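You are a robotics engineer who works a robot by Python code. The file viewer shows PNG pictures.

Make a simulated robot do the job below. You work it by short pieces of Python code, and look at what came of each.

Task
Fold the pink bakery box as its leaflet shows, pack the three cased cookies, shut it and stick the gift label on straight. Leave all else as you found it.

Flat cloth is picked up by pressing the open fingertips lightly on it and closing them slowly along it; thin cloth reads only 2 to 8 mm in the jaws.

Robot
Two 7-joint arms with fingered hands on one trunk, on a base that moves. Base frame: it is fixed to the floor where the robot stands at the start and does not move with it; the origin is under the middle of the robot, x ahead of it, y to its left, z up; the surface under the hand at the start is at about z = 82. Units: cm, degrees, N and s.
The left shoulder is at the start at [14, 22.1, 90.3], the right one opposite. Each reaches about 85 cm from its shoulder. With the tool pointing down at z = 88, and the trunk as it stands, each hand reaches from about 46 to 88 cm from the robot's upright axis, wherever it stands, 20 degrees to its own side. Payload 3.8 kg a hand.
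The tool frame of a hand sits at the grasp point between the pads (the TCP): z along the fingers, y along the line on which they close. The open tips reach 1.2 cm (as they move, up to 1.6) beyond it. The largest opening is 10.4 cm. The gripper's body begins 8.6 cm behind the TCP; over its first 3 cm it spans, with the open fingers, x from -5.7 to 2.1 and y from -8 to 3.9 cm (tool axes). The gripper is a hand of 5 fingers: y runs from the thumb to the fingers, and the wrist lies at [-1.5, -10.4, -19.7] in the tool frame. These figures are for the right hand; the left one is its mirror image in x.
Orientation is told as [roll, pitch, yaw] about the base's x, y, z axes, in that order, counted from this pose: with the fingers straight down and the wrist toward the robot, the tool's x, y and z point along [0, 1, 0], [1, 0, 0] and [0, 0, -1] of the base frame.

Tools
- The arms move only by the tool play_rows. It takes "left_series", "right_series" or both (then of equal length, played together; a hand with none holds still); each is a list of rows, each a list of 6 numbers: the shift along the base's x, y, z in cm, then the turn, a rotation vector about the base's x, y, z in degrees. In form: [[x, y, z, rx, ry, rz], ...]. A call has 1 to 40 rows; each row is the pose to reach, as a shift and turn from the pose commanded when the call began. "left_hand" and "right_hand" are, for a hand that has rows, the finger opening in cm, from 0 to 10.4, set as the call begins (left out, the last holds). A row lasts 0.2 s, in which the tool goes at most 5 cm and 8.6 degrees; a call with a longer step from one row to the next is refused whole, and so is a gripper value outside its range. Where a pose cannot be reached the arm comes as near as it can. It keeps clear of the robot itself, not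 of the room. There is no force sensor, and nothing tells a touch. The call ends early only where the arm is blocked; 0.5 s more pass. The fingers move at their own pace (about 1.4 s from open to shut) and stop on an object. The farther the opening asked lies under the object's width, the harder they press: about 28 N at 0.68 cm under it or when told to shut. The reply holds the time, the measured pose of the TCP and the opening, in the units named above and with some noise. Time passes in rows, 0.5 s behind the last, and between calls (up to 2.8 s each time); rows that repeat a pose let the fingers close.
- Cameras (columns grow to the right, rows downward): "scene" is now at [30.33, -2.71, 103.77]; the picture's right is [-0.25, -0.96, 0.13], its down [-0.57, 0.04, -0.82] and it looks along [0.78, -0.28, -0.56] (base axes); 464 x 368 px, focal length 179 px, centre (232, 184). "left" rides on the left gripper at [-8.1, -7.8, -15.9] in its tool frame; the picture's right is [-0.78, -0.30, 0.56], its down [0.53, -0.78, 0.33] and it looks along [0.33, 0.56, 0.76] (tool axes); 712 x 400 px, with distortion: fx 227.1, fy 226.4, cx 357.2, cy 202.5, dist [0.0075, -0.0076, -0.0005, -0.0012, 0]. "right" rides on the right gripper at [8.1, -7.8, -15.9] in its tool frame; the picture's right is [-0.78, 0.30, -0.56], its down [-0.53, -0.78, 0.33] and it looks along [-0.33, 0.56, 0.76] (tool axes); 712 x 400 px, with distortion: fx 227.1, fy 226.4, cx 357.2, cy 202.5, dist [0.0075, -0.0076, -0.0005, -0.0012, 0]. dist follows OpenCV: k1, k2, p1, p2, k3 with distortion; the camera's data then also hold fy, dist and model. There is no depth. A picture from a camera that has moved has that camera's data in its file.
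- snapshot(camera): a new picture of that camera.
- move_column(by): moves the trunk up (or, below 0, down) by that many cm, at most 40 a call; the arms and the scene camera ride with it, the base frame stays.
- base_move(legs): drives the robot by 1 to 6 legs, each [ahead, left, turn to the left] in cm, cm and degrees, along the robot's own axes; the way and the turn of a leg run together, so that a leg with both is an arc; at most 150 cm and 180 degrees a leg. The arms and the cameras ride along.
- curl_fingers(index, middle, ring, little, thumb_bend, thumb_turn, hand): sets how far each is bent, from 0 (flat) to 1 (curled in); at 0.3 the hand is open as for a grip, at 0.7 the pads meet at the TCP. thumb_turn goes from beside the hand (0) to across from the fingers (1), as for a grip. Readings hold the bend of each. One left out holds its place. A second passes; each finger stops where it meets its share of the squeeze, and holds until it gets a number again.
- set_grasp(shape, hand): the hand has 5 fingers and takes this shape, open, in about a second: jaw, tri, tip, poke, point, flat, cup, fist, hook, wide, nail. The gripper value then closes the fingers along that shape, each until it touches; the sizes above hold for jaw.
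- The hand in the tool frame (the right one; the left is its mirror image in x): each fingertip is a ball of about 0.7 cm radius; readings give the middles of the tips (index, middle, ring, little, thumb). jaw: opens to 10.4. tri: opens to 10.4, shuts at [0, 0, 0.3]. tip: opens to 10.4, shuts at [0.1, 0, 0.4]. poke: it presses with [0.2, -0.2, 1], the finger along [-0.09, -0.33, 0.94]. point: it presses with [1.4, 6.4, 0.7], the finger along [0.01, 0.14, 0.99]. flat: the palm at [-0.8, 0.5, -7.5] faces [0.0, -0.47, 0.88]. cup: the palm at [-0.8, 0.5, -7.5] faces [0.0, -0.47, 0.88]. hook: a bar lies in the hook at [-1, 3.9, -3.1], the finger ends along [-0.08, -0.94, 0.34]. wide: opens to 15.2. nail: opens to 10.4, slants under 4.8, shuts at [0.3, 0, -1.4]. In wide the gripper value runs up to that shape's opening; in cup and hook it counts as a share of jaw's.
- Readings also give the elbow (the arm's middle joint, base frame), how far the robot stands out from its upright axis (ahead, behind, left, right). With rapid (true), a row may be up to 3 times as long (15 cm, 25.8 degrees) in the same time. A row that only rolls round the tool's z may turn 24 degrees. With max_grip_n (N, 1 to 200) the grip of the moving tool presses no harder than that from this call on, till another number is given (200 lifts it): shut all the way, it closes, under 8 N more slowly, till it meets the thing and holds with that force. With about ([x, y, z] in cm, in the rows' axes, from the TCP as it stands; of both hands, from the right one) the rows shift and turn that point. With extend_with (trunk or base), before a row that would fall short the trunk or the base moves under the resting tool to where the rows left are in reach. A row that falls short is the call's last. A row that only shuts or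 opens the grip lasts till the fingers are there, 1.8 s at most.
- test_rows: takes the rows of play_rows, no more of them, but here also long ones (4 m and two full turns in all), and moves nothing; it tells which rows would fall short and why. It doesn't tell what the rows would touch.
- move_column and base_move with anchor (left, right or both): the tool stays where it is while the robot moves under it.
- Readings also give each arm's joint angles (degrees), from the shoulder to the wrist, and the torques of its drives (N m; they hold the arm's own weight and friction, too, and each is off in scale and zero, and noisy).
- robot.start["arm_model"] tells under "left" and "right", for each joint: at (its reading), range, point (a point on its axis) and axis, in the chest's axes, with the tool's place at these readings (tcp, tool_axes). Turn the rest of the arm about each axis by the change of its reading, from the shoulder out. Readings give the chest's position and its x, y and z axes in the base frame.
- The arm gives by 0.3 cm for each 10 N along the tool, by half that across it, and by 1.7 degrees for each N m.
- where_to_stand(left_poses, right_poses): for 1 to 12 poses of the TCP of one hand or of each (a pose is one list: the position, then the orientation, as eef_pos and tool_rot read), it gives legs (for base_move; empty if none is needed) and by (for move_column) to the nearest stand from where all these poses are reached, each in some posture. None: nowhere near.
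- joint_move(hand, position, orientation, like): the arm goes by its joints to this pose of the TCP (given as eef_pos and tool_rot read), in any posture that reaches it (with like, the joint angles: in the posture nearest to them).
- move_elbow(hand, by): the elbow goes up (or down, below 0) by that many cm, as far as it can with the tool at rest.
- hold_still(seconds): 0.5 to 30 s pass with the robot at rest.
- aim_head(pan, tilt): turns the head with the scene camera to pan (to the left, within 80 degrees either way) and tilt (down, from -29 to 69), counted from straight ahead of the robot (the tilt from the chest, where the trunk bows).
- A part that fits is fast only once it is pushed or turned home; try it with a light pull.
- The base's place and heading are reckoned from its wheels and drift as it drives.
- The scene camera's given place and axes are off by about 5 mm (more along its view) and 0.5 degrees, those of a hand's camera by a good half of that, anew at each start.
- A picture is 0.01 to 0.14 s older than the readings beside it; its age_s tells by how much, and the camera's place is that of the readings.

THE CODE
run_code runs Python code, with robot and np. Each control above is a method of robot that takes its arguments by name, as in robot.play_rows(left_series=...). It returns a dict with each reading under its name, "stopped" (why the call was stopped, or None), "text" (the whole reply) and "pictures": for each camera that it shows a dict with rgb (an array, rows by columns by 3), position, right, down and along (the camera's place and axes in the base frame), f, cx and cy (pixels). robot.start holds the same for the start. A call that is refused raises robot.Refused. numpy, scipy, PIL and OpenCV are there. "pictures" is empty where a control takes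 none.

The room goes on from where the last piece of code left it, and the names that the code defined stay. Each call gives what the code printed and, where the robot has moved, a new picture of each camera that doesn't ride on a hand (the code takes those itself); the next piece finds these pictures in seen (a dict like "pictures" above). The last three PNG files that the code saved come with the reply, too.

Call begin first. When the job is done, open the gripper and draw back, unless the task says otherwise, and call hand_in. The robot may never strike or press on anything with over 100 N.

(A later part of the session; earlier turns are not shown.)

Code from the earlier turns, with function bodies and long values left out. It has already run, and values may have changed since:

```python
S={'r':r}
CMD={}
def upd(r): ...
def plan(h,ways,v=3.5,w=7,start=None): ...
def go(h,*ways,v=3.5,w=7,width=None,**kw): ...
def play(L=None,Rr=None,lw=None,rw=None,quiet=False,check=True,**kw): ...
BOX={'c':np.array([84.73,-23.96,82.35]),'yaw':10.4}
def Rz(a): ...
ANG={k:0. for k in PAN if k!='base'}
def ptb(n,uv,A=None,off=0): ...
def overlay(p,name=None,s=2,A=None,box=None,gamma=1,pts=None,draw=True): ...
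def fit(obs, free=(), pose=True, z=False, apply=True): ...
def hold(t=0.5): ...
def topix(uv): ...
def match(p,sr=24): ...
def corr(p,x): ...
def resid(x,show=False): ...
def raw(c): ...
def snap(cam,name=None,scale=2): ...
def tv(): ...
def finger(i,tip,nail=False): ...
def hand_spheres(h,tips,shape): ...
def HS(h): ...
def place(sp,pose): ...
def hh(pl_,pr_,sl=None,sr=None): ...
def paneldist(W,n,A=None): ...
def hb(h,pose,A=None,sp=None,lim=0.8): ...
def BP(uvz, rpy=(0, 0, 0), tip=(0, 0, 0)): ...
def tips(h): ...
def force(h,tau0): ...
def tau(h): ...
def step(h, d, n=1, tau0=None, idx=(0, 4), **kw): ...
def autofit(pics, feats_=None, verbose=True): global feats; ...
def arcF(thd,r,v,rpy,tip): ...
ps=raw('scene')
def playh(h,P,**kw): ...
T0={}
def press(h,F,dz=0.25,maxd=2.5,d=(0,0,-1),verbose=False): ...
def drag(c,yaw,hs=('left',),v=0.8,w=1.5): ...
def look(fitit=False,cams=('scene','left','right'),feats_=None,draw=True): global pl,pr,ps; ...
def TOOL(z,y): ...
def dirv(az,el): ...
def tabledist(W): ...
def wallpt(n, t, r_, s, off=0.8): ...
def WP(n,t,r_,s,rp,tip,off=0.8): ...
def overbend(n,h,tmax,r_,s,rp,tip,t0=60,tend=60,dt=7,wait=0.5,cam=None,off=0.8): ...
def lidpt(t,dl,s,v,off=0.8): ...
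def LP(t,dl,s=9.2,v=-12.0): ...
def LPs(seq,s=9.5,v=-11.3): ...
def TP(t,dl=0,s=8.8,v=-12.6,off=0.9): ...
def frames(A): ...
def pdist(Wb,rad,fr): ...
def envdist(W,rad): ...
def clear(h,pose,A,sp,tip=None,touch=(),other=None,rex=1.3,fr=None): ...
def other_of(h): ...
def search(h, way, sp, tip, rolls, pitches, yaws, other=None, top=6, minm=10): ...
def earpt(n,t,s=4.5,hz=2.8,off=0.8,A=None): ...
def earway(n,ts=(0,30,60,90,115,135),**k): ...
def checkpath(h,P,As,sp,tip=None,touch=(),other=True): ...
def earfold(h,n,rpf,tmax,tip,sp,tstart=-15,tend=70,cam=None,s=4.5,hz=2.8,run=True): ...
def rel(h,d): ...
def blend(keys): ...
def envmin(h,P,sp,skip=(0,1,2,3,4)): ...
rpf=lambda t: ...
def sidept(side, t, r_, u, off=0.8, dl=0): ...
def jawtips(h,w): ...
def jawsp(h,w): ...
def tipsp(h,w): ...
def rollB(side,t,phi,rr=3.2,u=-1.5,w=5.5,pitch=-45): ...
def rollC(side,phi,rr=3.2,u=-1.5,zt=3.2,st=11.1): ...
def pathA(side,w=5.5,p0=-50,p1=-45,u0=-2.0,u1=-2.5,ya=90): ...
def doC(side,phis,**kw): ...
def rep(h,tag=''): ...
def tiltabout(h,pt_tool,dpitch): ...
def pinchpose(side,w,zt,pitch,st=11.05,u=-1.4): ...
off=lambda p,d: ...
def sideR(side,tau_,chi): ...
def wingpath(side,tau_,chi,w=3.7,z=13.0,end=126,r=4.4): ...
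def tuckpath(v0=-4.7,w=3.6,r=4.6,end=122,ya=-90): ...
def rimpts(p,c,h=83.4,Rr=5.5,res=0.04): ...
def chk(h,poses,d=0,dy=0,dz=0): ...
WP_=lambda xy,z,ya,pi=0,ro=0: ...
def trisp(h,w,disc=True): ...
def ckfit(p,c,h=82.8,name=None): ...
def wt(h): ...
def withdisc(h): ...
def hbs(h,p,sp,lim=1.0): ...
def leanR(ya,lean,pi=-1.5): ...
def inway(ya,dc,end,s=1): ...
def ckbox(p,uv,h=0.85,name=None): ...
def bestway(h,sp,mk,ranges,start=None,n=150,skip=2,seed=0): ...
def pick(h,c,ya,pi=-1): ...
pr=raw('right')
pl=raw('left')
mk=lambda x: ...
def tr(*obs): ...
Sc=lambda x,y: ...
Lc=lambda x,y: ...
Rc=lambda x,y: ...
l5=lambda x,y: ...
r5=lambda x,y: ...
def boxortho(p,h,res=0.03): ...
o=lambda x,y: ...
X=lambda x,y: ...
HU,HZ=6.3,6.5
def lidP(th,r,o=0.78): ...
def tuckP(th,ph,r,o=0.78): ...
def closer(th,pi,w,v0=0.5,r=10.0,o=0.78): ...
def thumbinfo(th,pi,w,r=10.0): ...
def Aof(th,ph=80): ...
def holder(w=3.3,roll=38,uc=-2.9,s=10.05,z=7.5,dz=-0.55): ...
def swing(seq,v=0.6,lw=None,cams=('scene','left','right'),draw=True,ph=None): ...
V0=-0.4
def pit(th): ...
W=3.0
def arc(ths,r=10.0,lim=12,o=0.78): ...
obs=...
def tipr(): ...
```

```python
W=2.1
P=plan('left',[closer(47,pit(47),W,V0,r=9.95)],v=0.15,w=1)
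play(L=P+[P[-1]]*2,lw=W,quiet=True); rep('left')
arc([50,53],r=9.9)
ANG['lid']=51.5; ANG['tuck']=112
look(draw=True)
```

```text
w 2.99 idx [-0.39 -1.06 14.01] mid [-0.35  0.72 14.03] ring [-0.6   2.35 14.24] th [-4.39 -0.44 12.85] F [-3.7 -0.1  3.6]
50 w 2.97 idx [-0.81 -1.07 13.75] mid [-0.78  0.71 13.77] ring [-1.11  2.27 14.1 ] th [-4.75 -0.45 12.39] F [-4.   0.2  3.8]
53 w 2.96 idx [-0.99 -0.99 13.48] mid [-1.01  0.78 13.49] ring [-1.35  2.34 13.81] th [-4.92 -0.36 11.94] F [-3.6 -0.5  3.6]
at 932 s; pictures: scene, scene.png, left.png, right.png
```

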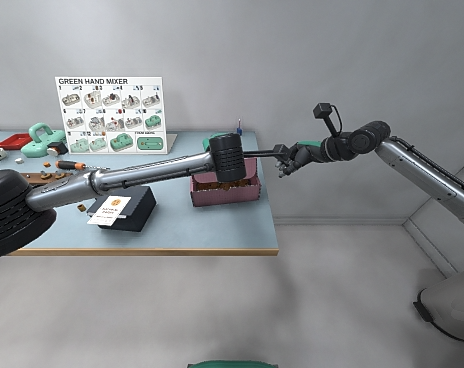

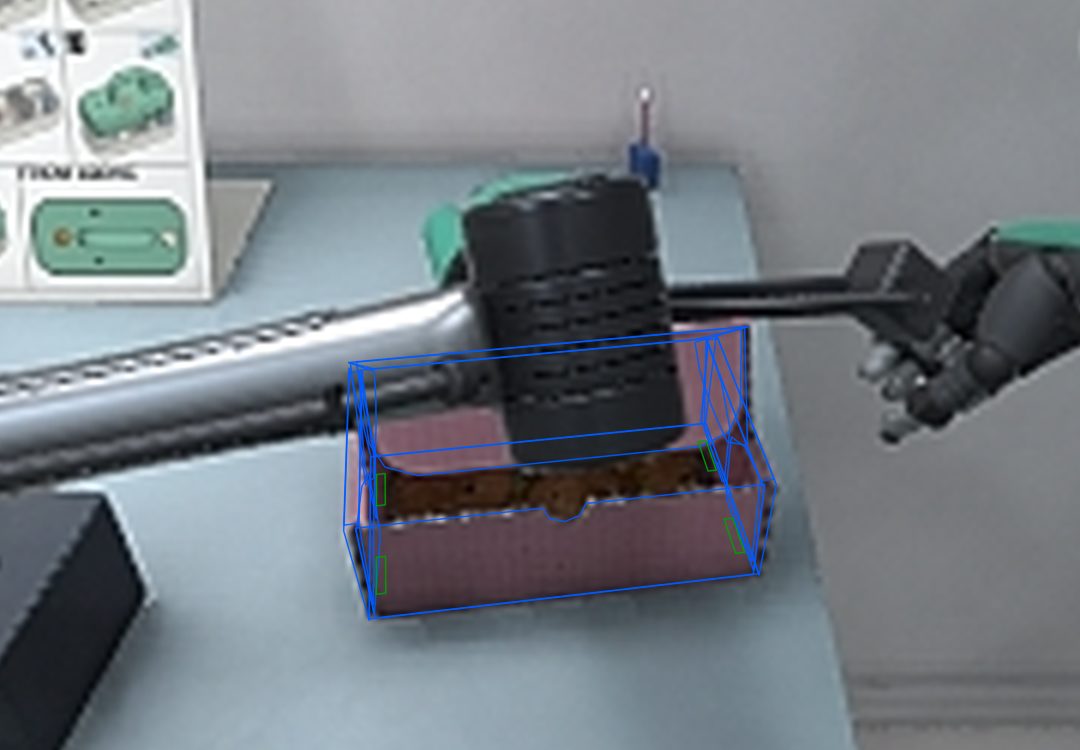

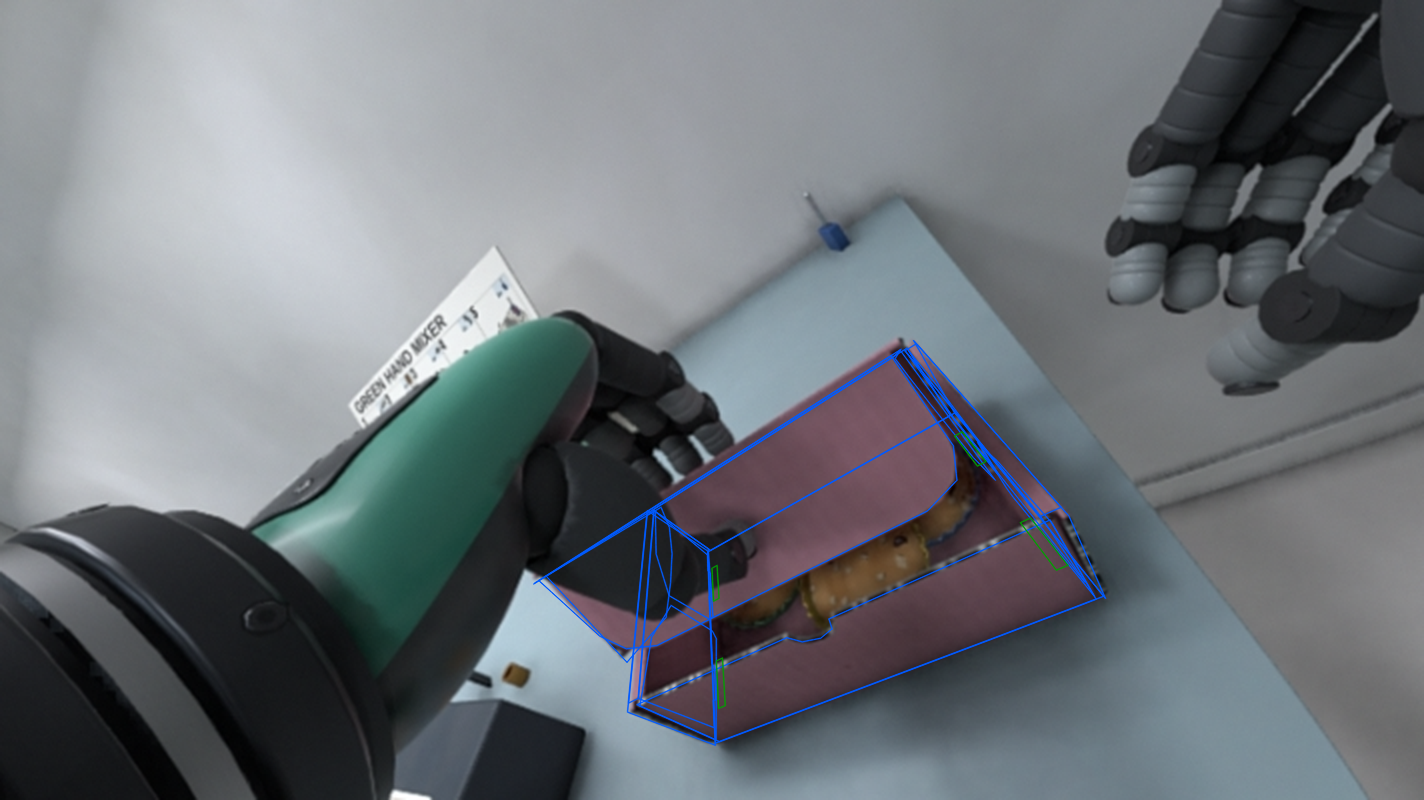

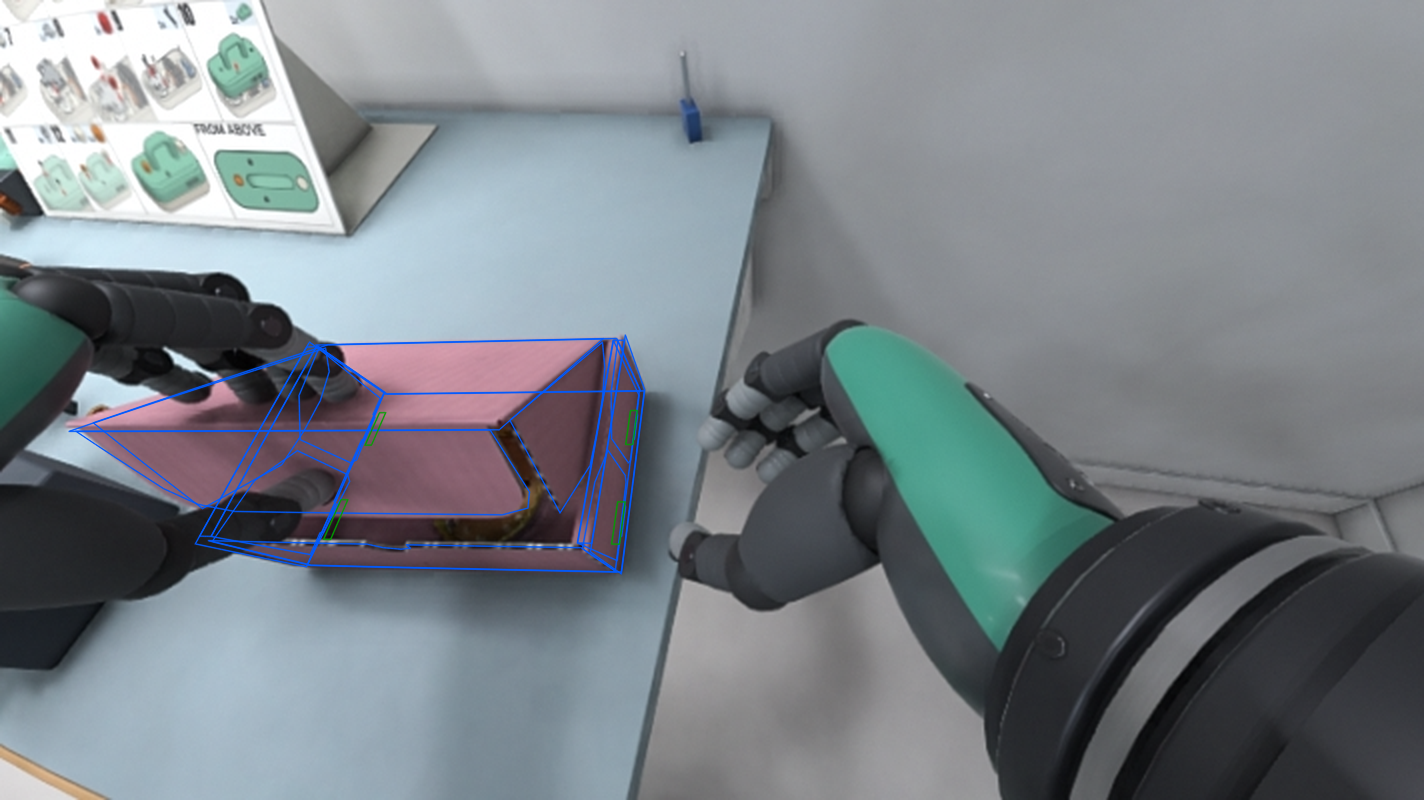

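```python
arc([57,61,65],r=9.9)
ANG['lid']=63; ANG['tuck']=111
look(draw=False,cams=('left','right'))
overlay(pr,'r0',s=5,box=(90,150,340,310),gamma=0.8)
print(tipr())
```

```text
57 w 2.93 idx [-1.47 -0.98 12.86] mid [-1.49  0.79 12.87] ring [-1.85  2.35 13.17] th [-5.3  -0.33 11.15] F [-3.1 -0.7  3.2]
61 w 2.92 idx [-1.9  -1.04 12.29] mid [-1.84  0.66 12.24] ring [-2.27  2.29 12.58] th [-5.63 -0.37 10.39] F [-3.6 -0.1  2.9]
65 w 2.94 idx [-2.31 -1.01 11.68] mid [-2.26  0.69 11.63] ring [-2.72  2.32 11.94] th [-5.92 -0.37  9.55] F [-1.2 -1.   1.4]
(array([-5.55,  0.  ,  6.14]), np.float64(11.86))
at 935 s; pictures: scene, left.png, right.png, r0.png
```

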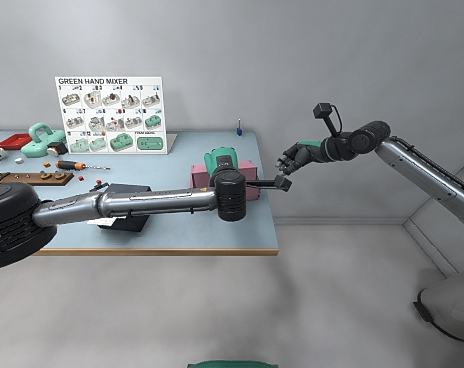

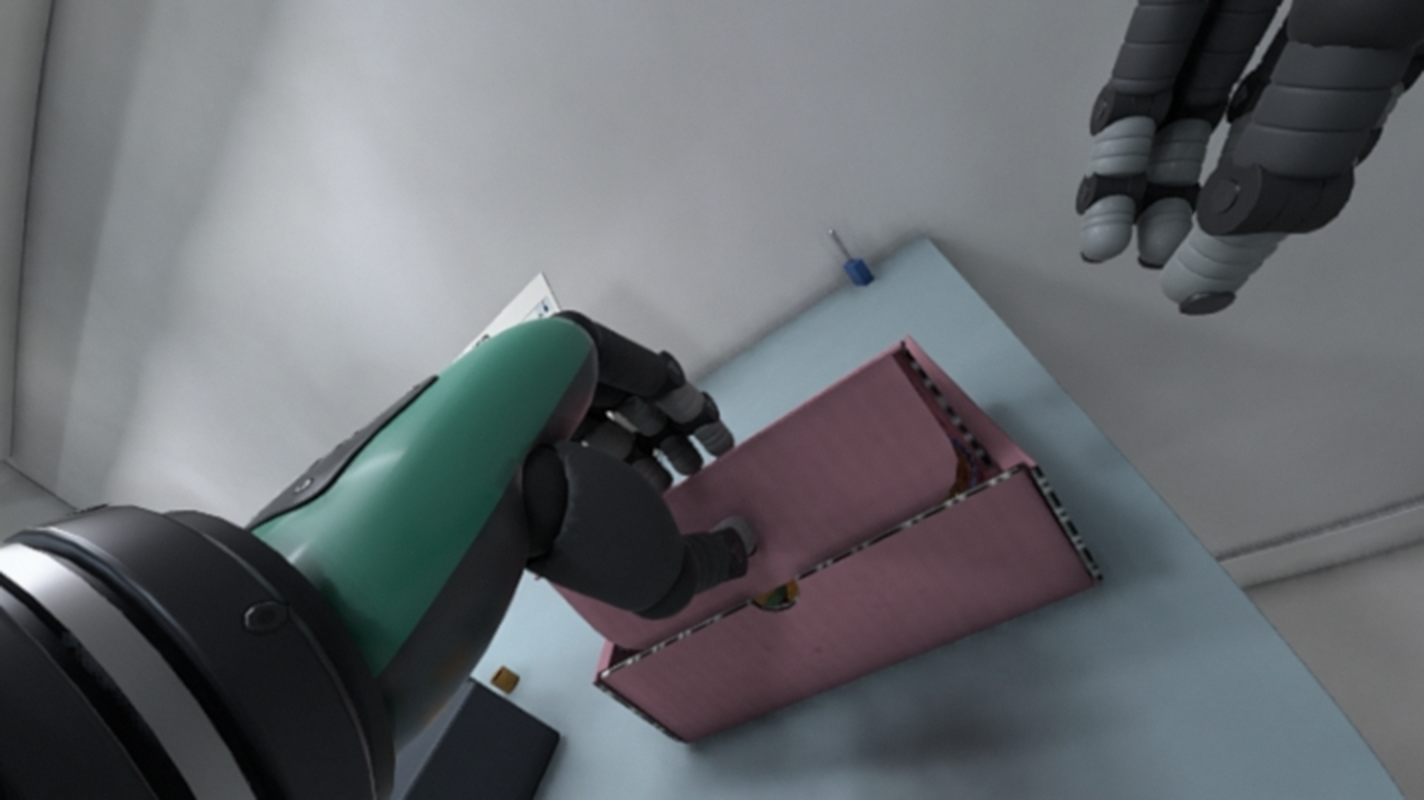

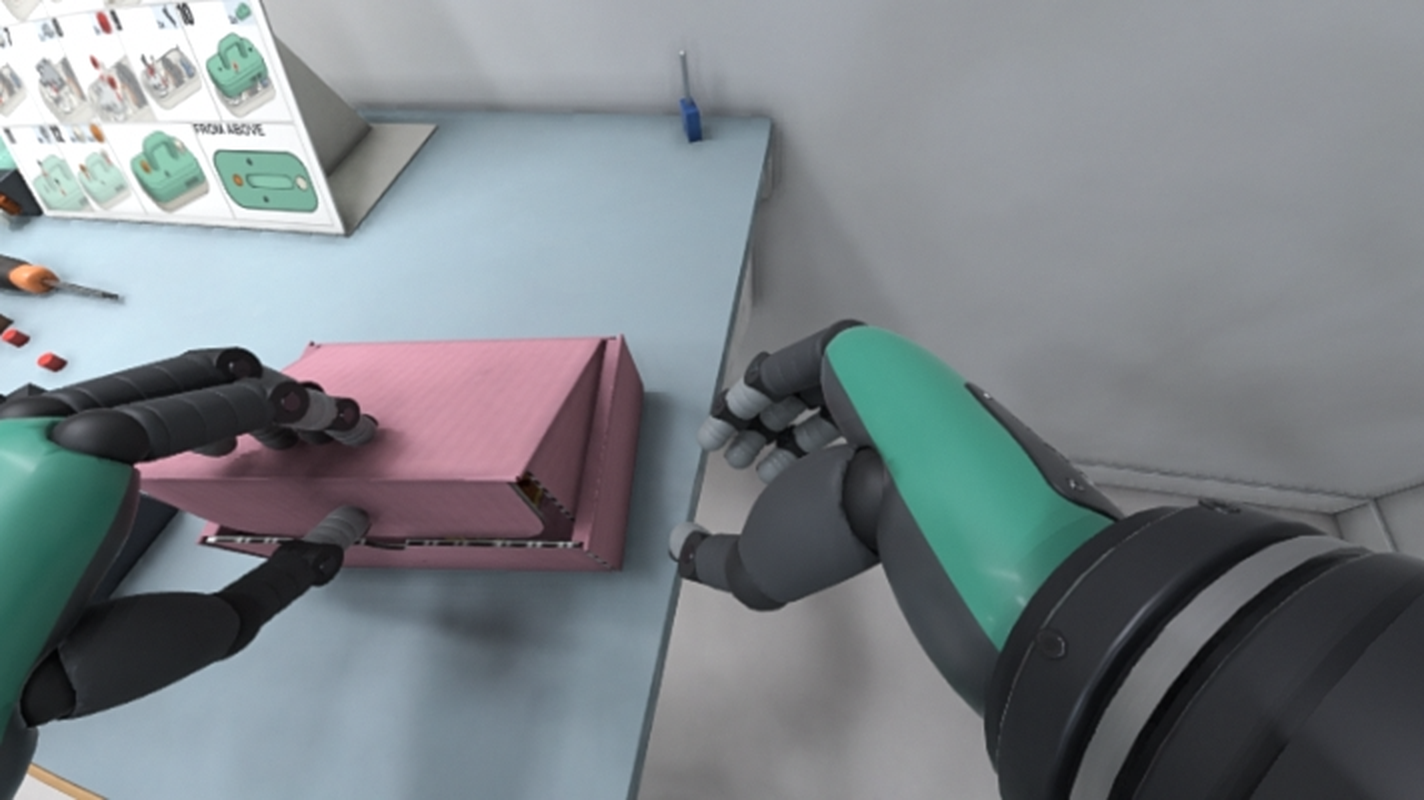

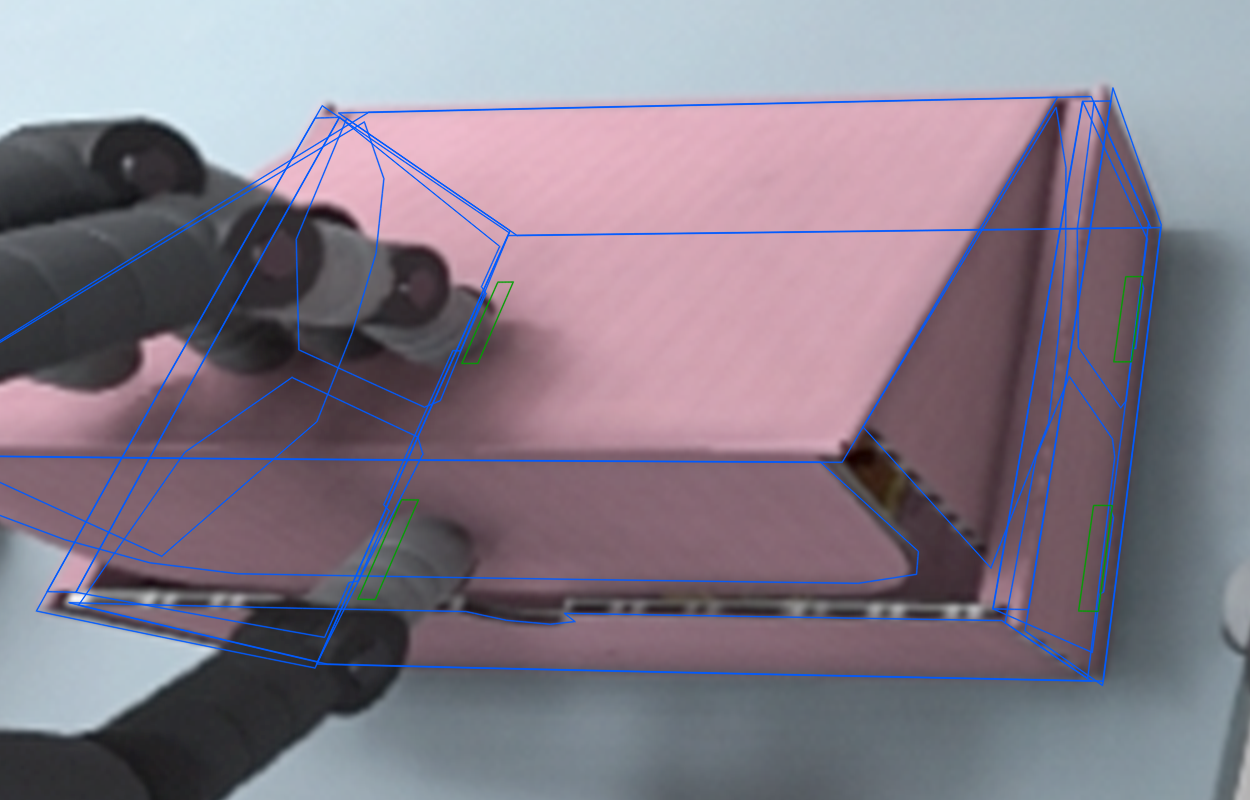

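```python
arc([66.5,69],r=9.7,lim=9)
look(draw=False,cams=('left','right'))
overlay(pr,'r0',s=5,box=(90,150,340,310),gamma=0.8,draw=False)
```

```text
66.5 w 2.94 idx [-2.33 -1.02 11.23] mid [-2.28  0.68 11.17] ring [-2.75  2.31 11.47] th [-5.91 -0.38  9.03] F [-2.  -1.   1.6]
69 w 2.84 idx [-2.32 -0.99 10.97] mid [-2.26  0.71 10.92] ring [-2.67  2.33 11.14] th [-5.83 -0.35  8.69] F [-0.  -1.5  1. ]
at 936 s; pictures: scene, left.png, right.png, r0.png
```

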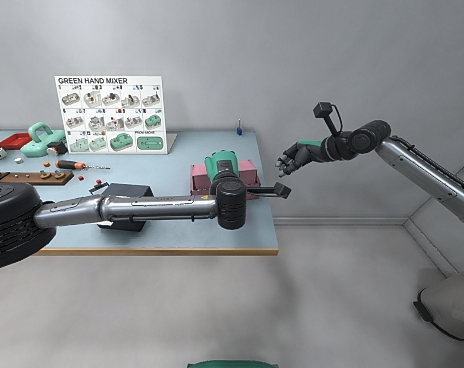

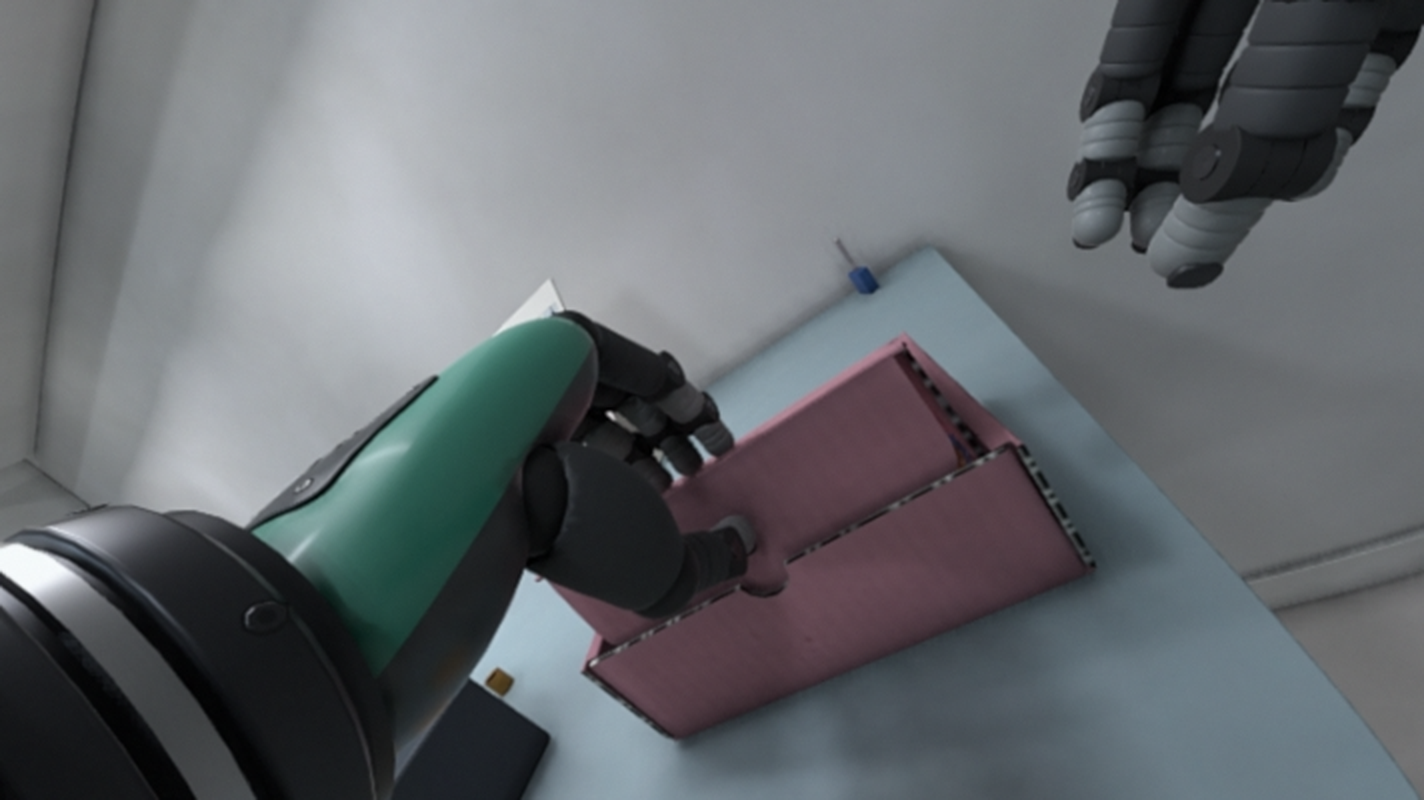

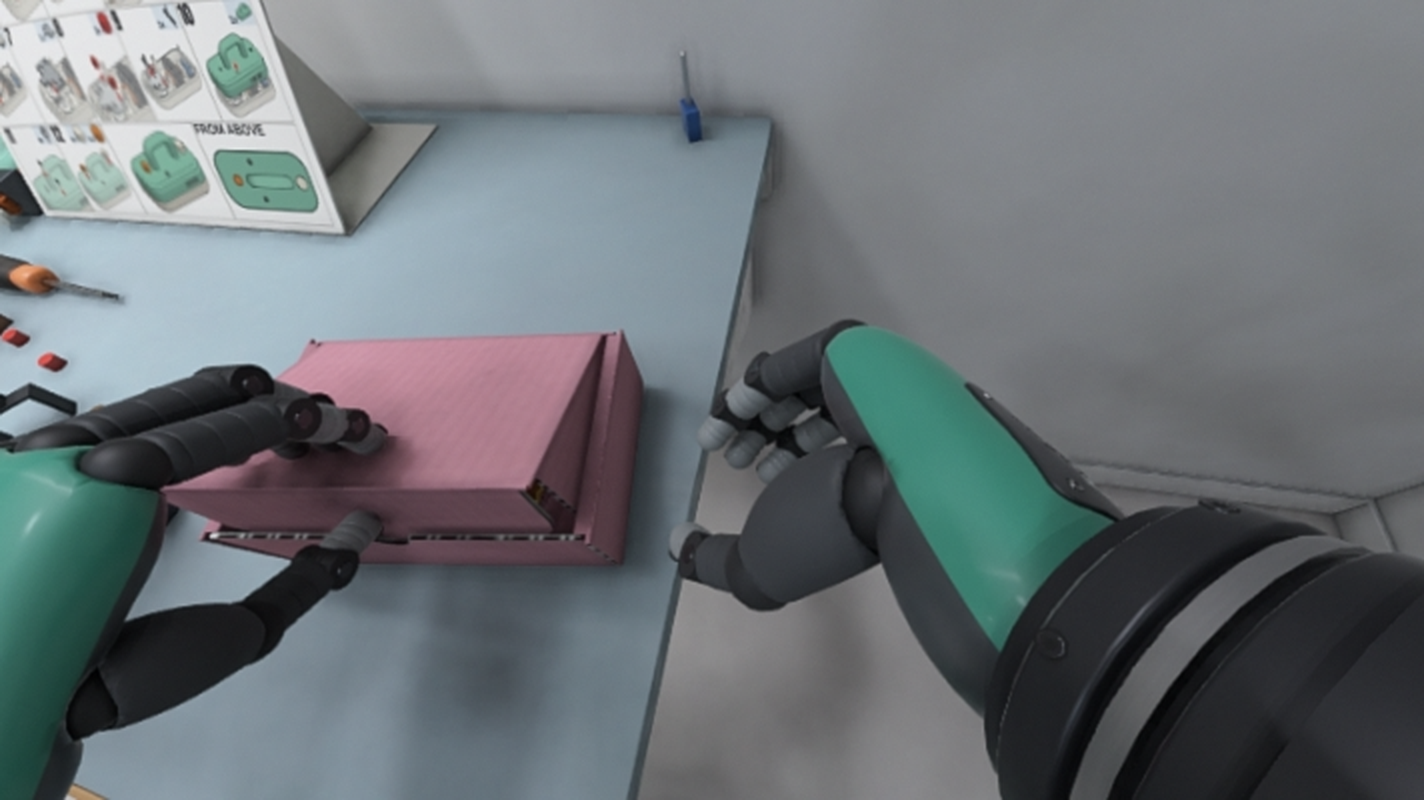

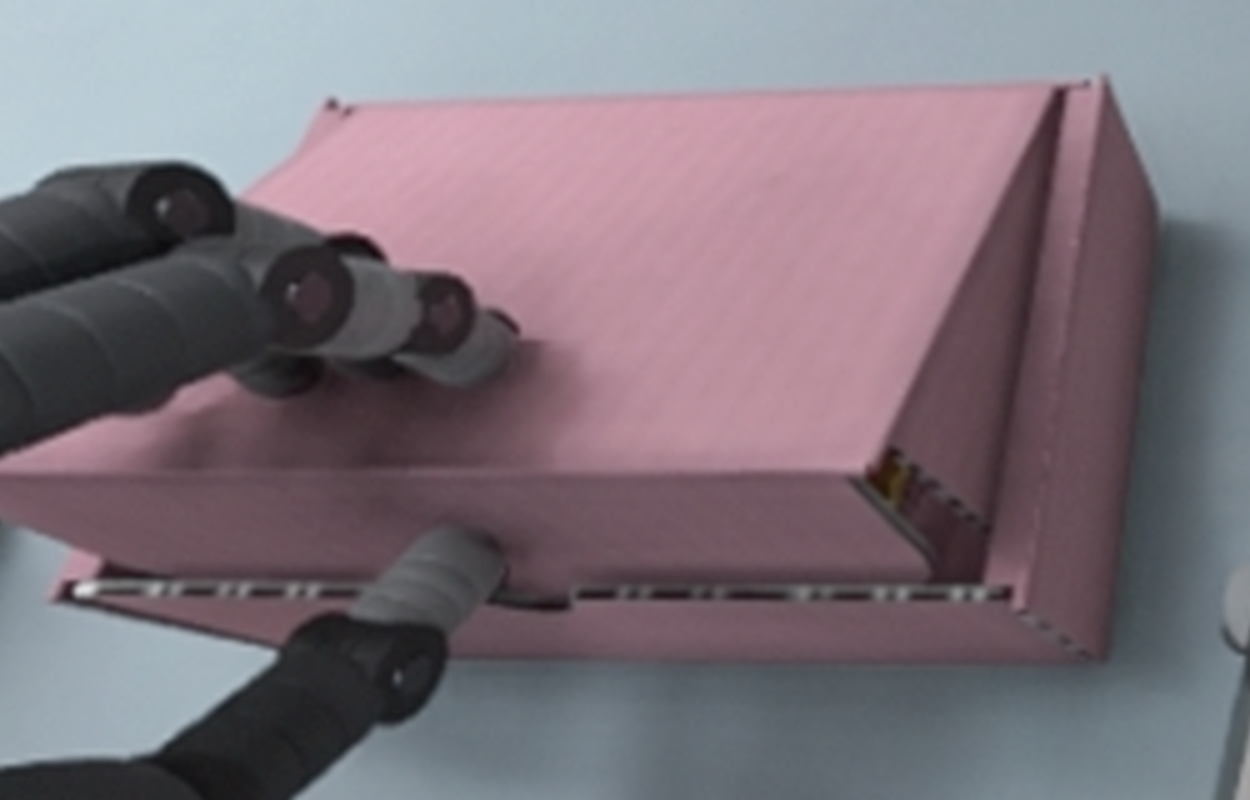

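```python
BOX['c']=BOX['c']+Rz(BOX['yaw'])@np.array([0.35,0,0]); BOX['yaw']+=0.5
arc([72],r=10.05,lim=9)
print(S['r']['left_bend'])
upd(robot.curl_fingers(thumb_bend=0.38,hand='left')); rep('left'); print(S['r']['left_bend'],S['r']['left_fingertips'])
look(draw=False,cams=('left','right'))
```

```text
72 w 2.34 idx [-2.99 -0.95 10.53] mid [-2.79  0.81 10.53] ring [-3.17  2.46 10.83] th [-6.17 -0.21  8.37] F [-0.9 -0.9  0.9]
[0.61, 0.6, 0.62, 0.65, 0.61, 1.0]
 w 5.48 idx [-3.04 -1.02 10.68] mid [-2.95  0.75 10.58] ring [-3.34  2.4  10.88] th [-8.68  0.21  6.66] F [ 0.3 -1.3  0.2]
[0.6, 0.59, 0.62, 0.65, 0.39, 1.0] [[-0.73, 1.99, 0.38], [1.04, 2.0, 0.51], [2.69, 1.86, 0.03], [4.28, 1.55, -1.2], [0.48, -4.94, 0.33]]
at 938 s; pictures: scene, left.png, right.png
```

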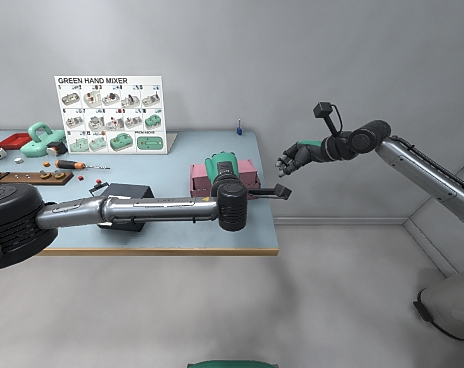

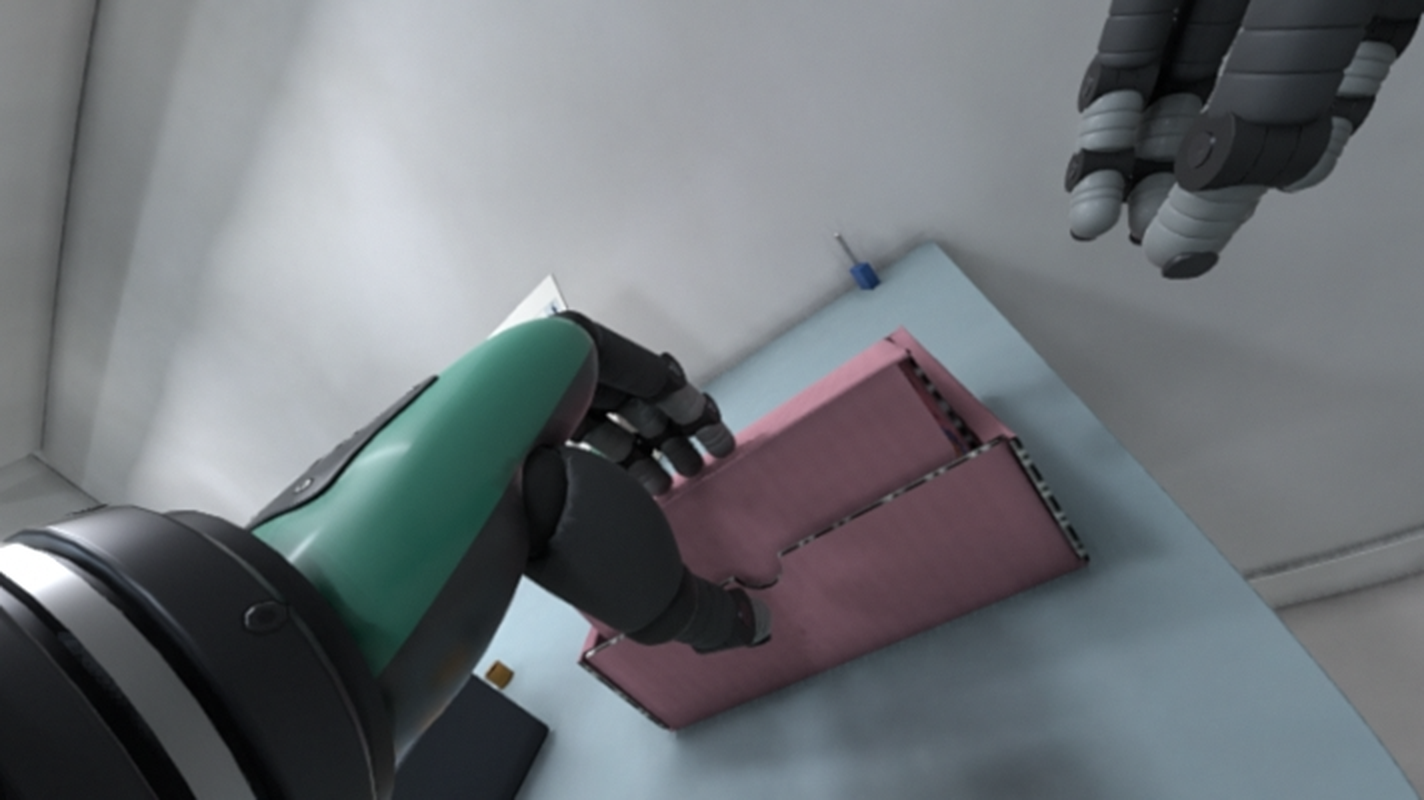

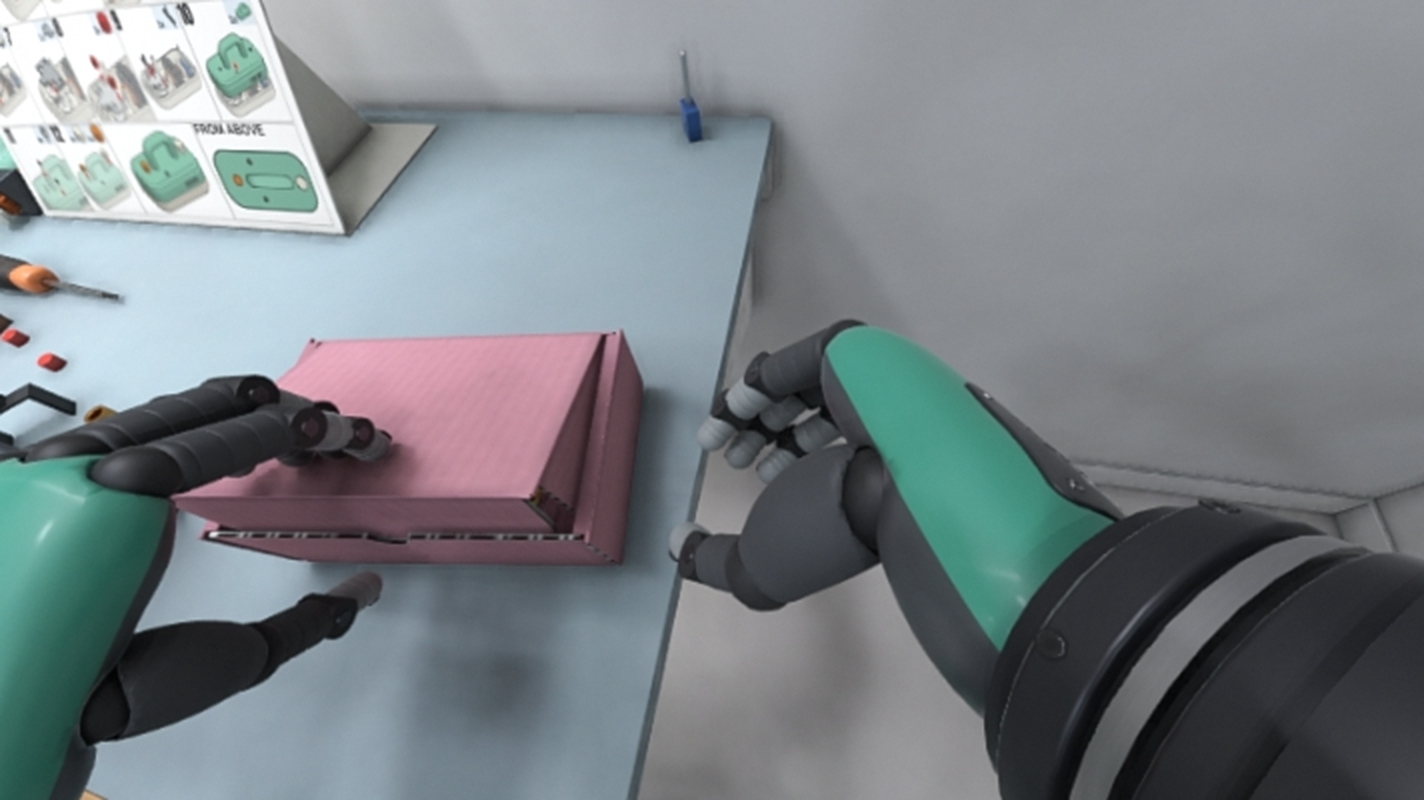

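```python
W=2.6
for th,pi in [(76,-31),(80,-26),(84,-21),(87,-17),(89,-15)]:
    go('left',closer(th,pi,W,V0,r=10.1),v=0.4,w=2.5,quiet=True); print(th,end=''); rep('left')
    if np.linalg.norm(force('left',T0['left']))>12: break
ANG['lid']=th; ANG['tuck']=92
look(draw=True,cams=('scene','left','right'))
```

```text
76 w 5.48 idx [-3.32 -1.07  9.76] mid [-3.16  0.72  9.66] ring [-3.61  2.35 10.  ] th [-9.26  0.17  6.2 ] F [-0.1 -0.7  1.6]
80 w 5.48 idx [-3.57 -1.12  9.23] mid [-3.31  0.82  9.22] ring [-3.82  2.3   9.49] th [-9.8   0.13  6.21] F [ 1.8 -1.4  2.3]
84 w 5.4 idx [-3.78 -1.03  8.42] mid [-3.4   0.89  8.45] ring [-3.89  2.38  8.75] th [-10.13   0.17   6.03] F [-0.9 -0.2  3.4]
87 w 5.4 idx [-4.   -1.08  7.79] mid [-3.61  0.84  7.8 ] ring [-4.08  2.32  8.15] th [-10.49   0.14   5.83] F [-0.1 -0.1  3.8]
89 w 5.4 idx [-4.1  -1.17  7.63] mid [-3.74  0.72  7.77] ring [-4.17  2.24  7.98] th [-10.66   0.04   5.89] F [ 1.2 -0.7  3.6]
at 942 s; pictures: scene, scene.png, left.png, right.png
```

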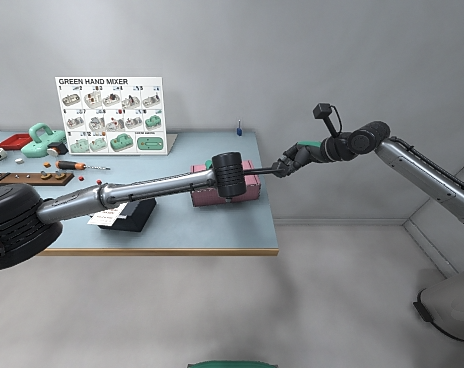

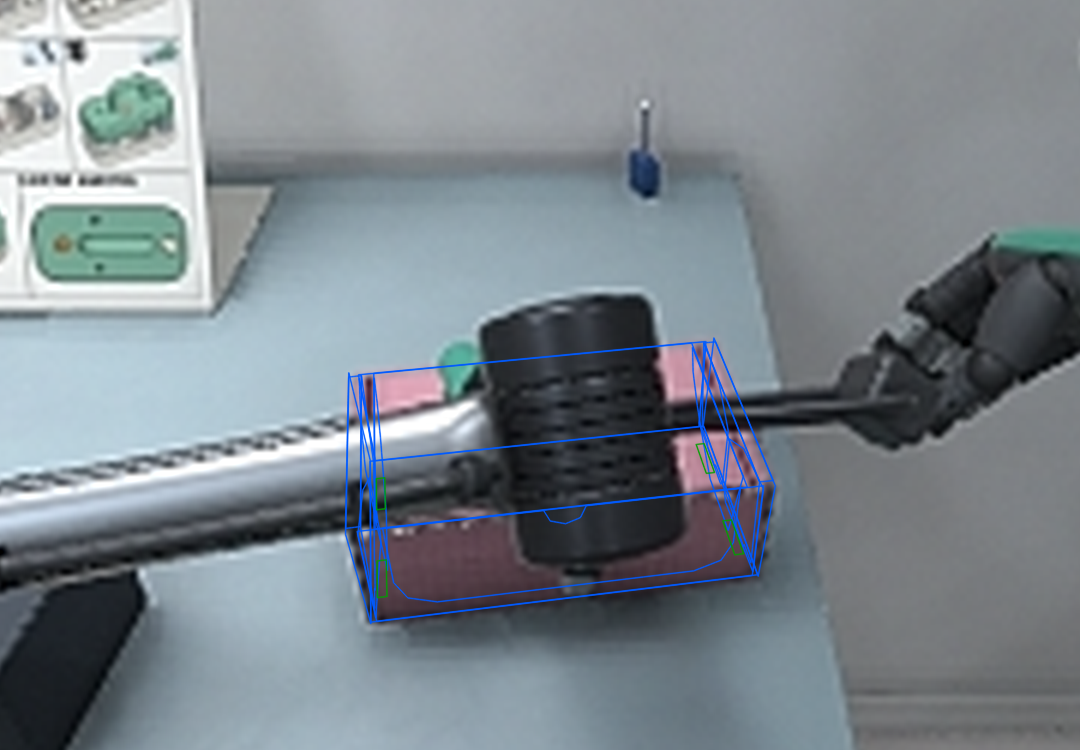

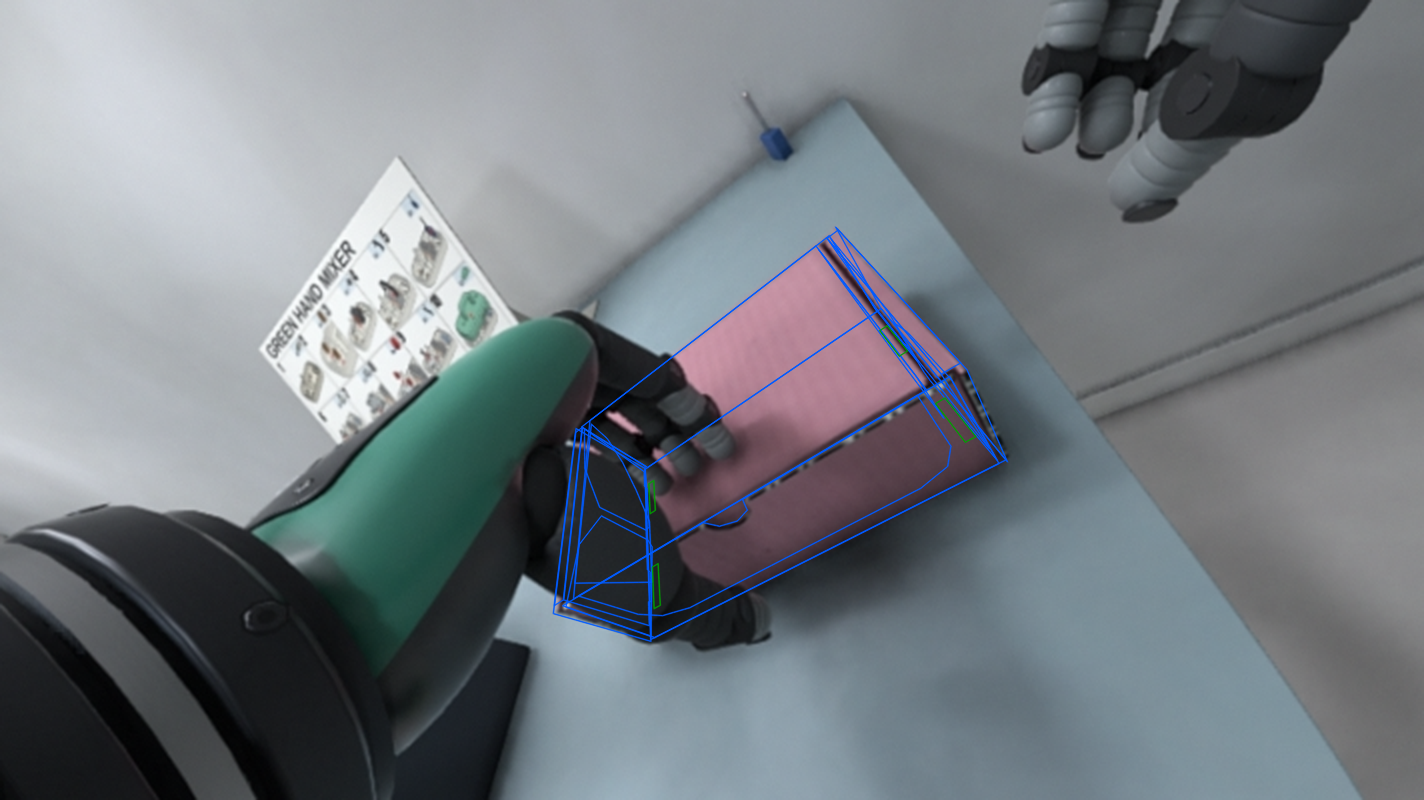

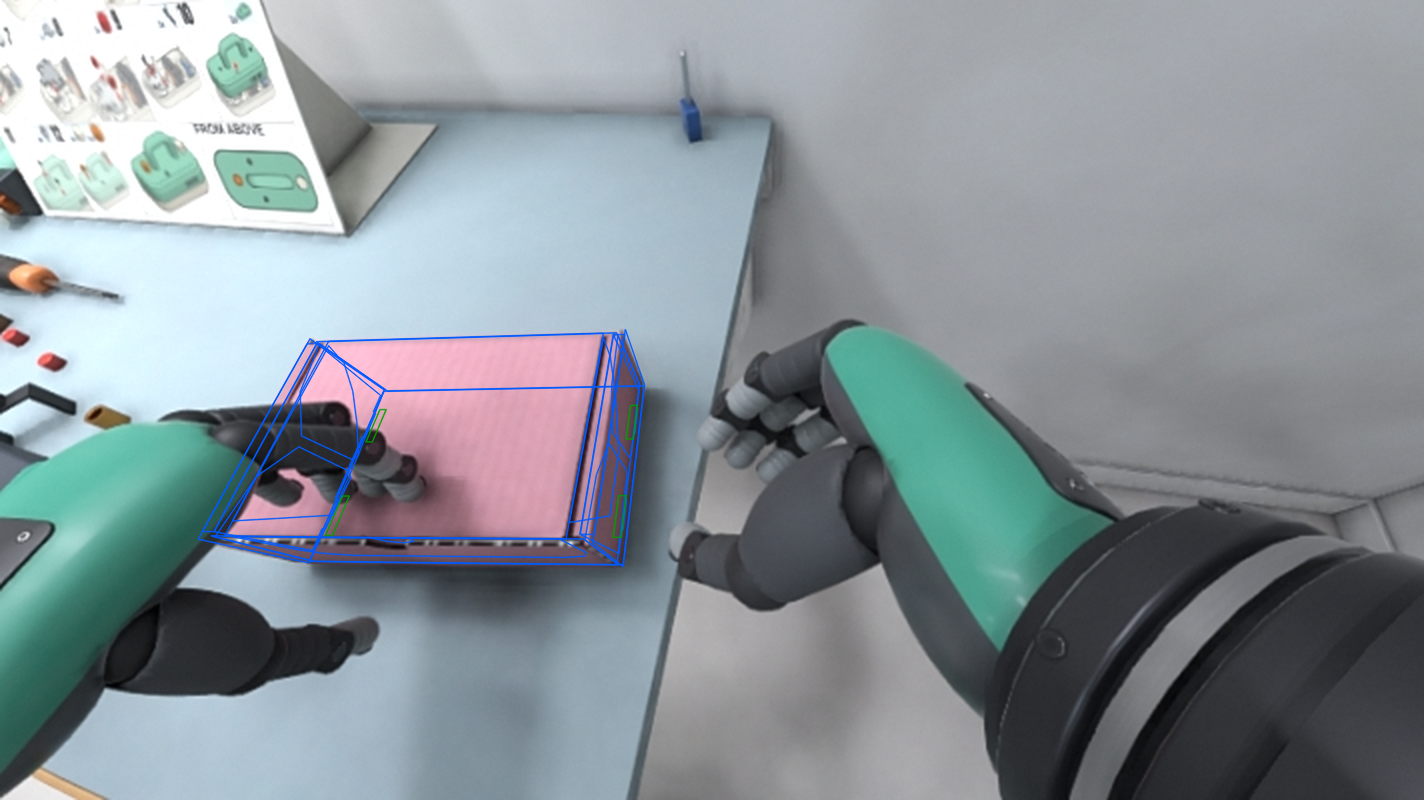

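```python
for th in (90.5,92,93.5,95):
    go('left',closer(th,-15,W,V0,r=10.0),v=0.2,w=2.5,quiet=True); print(th,end=''); rep('left')
    if force('left',T0['left'])[2]>8: break
hold(1.5)
pA=raw('left'); overlay(pA,'pressed',s=5,box=(340,100,540,300),draw=False)
p=CMD['left']
for dz in (0.5,1.0,1.6,3):
    go('left',off(p,(0,0,dz)),v=0.3,quiet=True); rep('left')
hold(1)
look(draw=False,cams=('left','right'))
```

```text
90.5 w 5.4 idx [-3.89 -1.14  7.18] mid [-3.66  0.75  7.22] ring [-3.97  2.26  7.53] th [-10.45   0.07   5.44] F [-0.6 -0.   3.2]
92 w 5.4 idx [-4.   -0.96  6.99] mid [-3.77  0.93  7.03] ring [-4.08  2.44  7.34] th [-10.56   0.25   5.24] F [-1.2  0.6  5.1]
93.5 w 5.39 idx [-3.91 -0.91  7.  ] mid [-3.68  0.98  7.04] ring [-3.99  2.49  7.35] th [-10.47   0.3    5.26] F [-0.1  0.   7.8]
95 w 5.38 idx [-3.89 -0.92  6.97] mid [-3.66  0.97  7.01] ring [-3.97  2.48  7.33] th [-10.45   0.29   5.21] F [-1.3  1.4 13. ]
 w 5.39 idx [-4.12 -0.97  7.02] mid [-3.8   0.84  7.13] ring [-4.19  2.43  7.38] th [-10.68   0.24   5.3 ] F [ 0.6 -0.4  4.5]
 w 5.39 idx [-3.98 -0.94  7.33] mid [-3.76  0.77  7.36] ring [-4.05  2.46  7.7 ] th [-10.55   0.28   5.64] F [-1.3 -0.6  0.6]
 w 5.38 idx [-3.99 -1.01  7.87] mid [-3.77  0.7   7.9 ] ring [-4.06  2.39  8.24] th [-10.56   0.21   6.18] F [-1.3 -0.8  0.7]
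 w 5.38 idx [-3.86 -1.    9.28] mid [-3.65  0.71  9.31] ring [-3.94  2.4   9.64] th [-10.44   0.21   7.59] F [-1.2 -0.5  0.7]
at 950 s; pictures: scene, pressed.png, left.png, right.png
```

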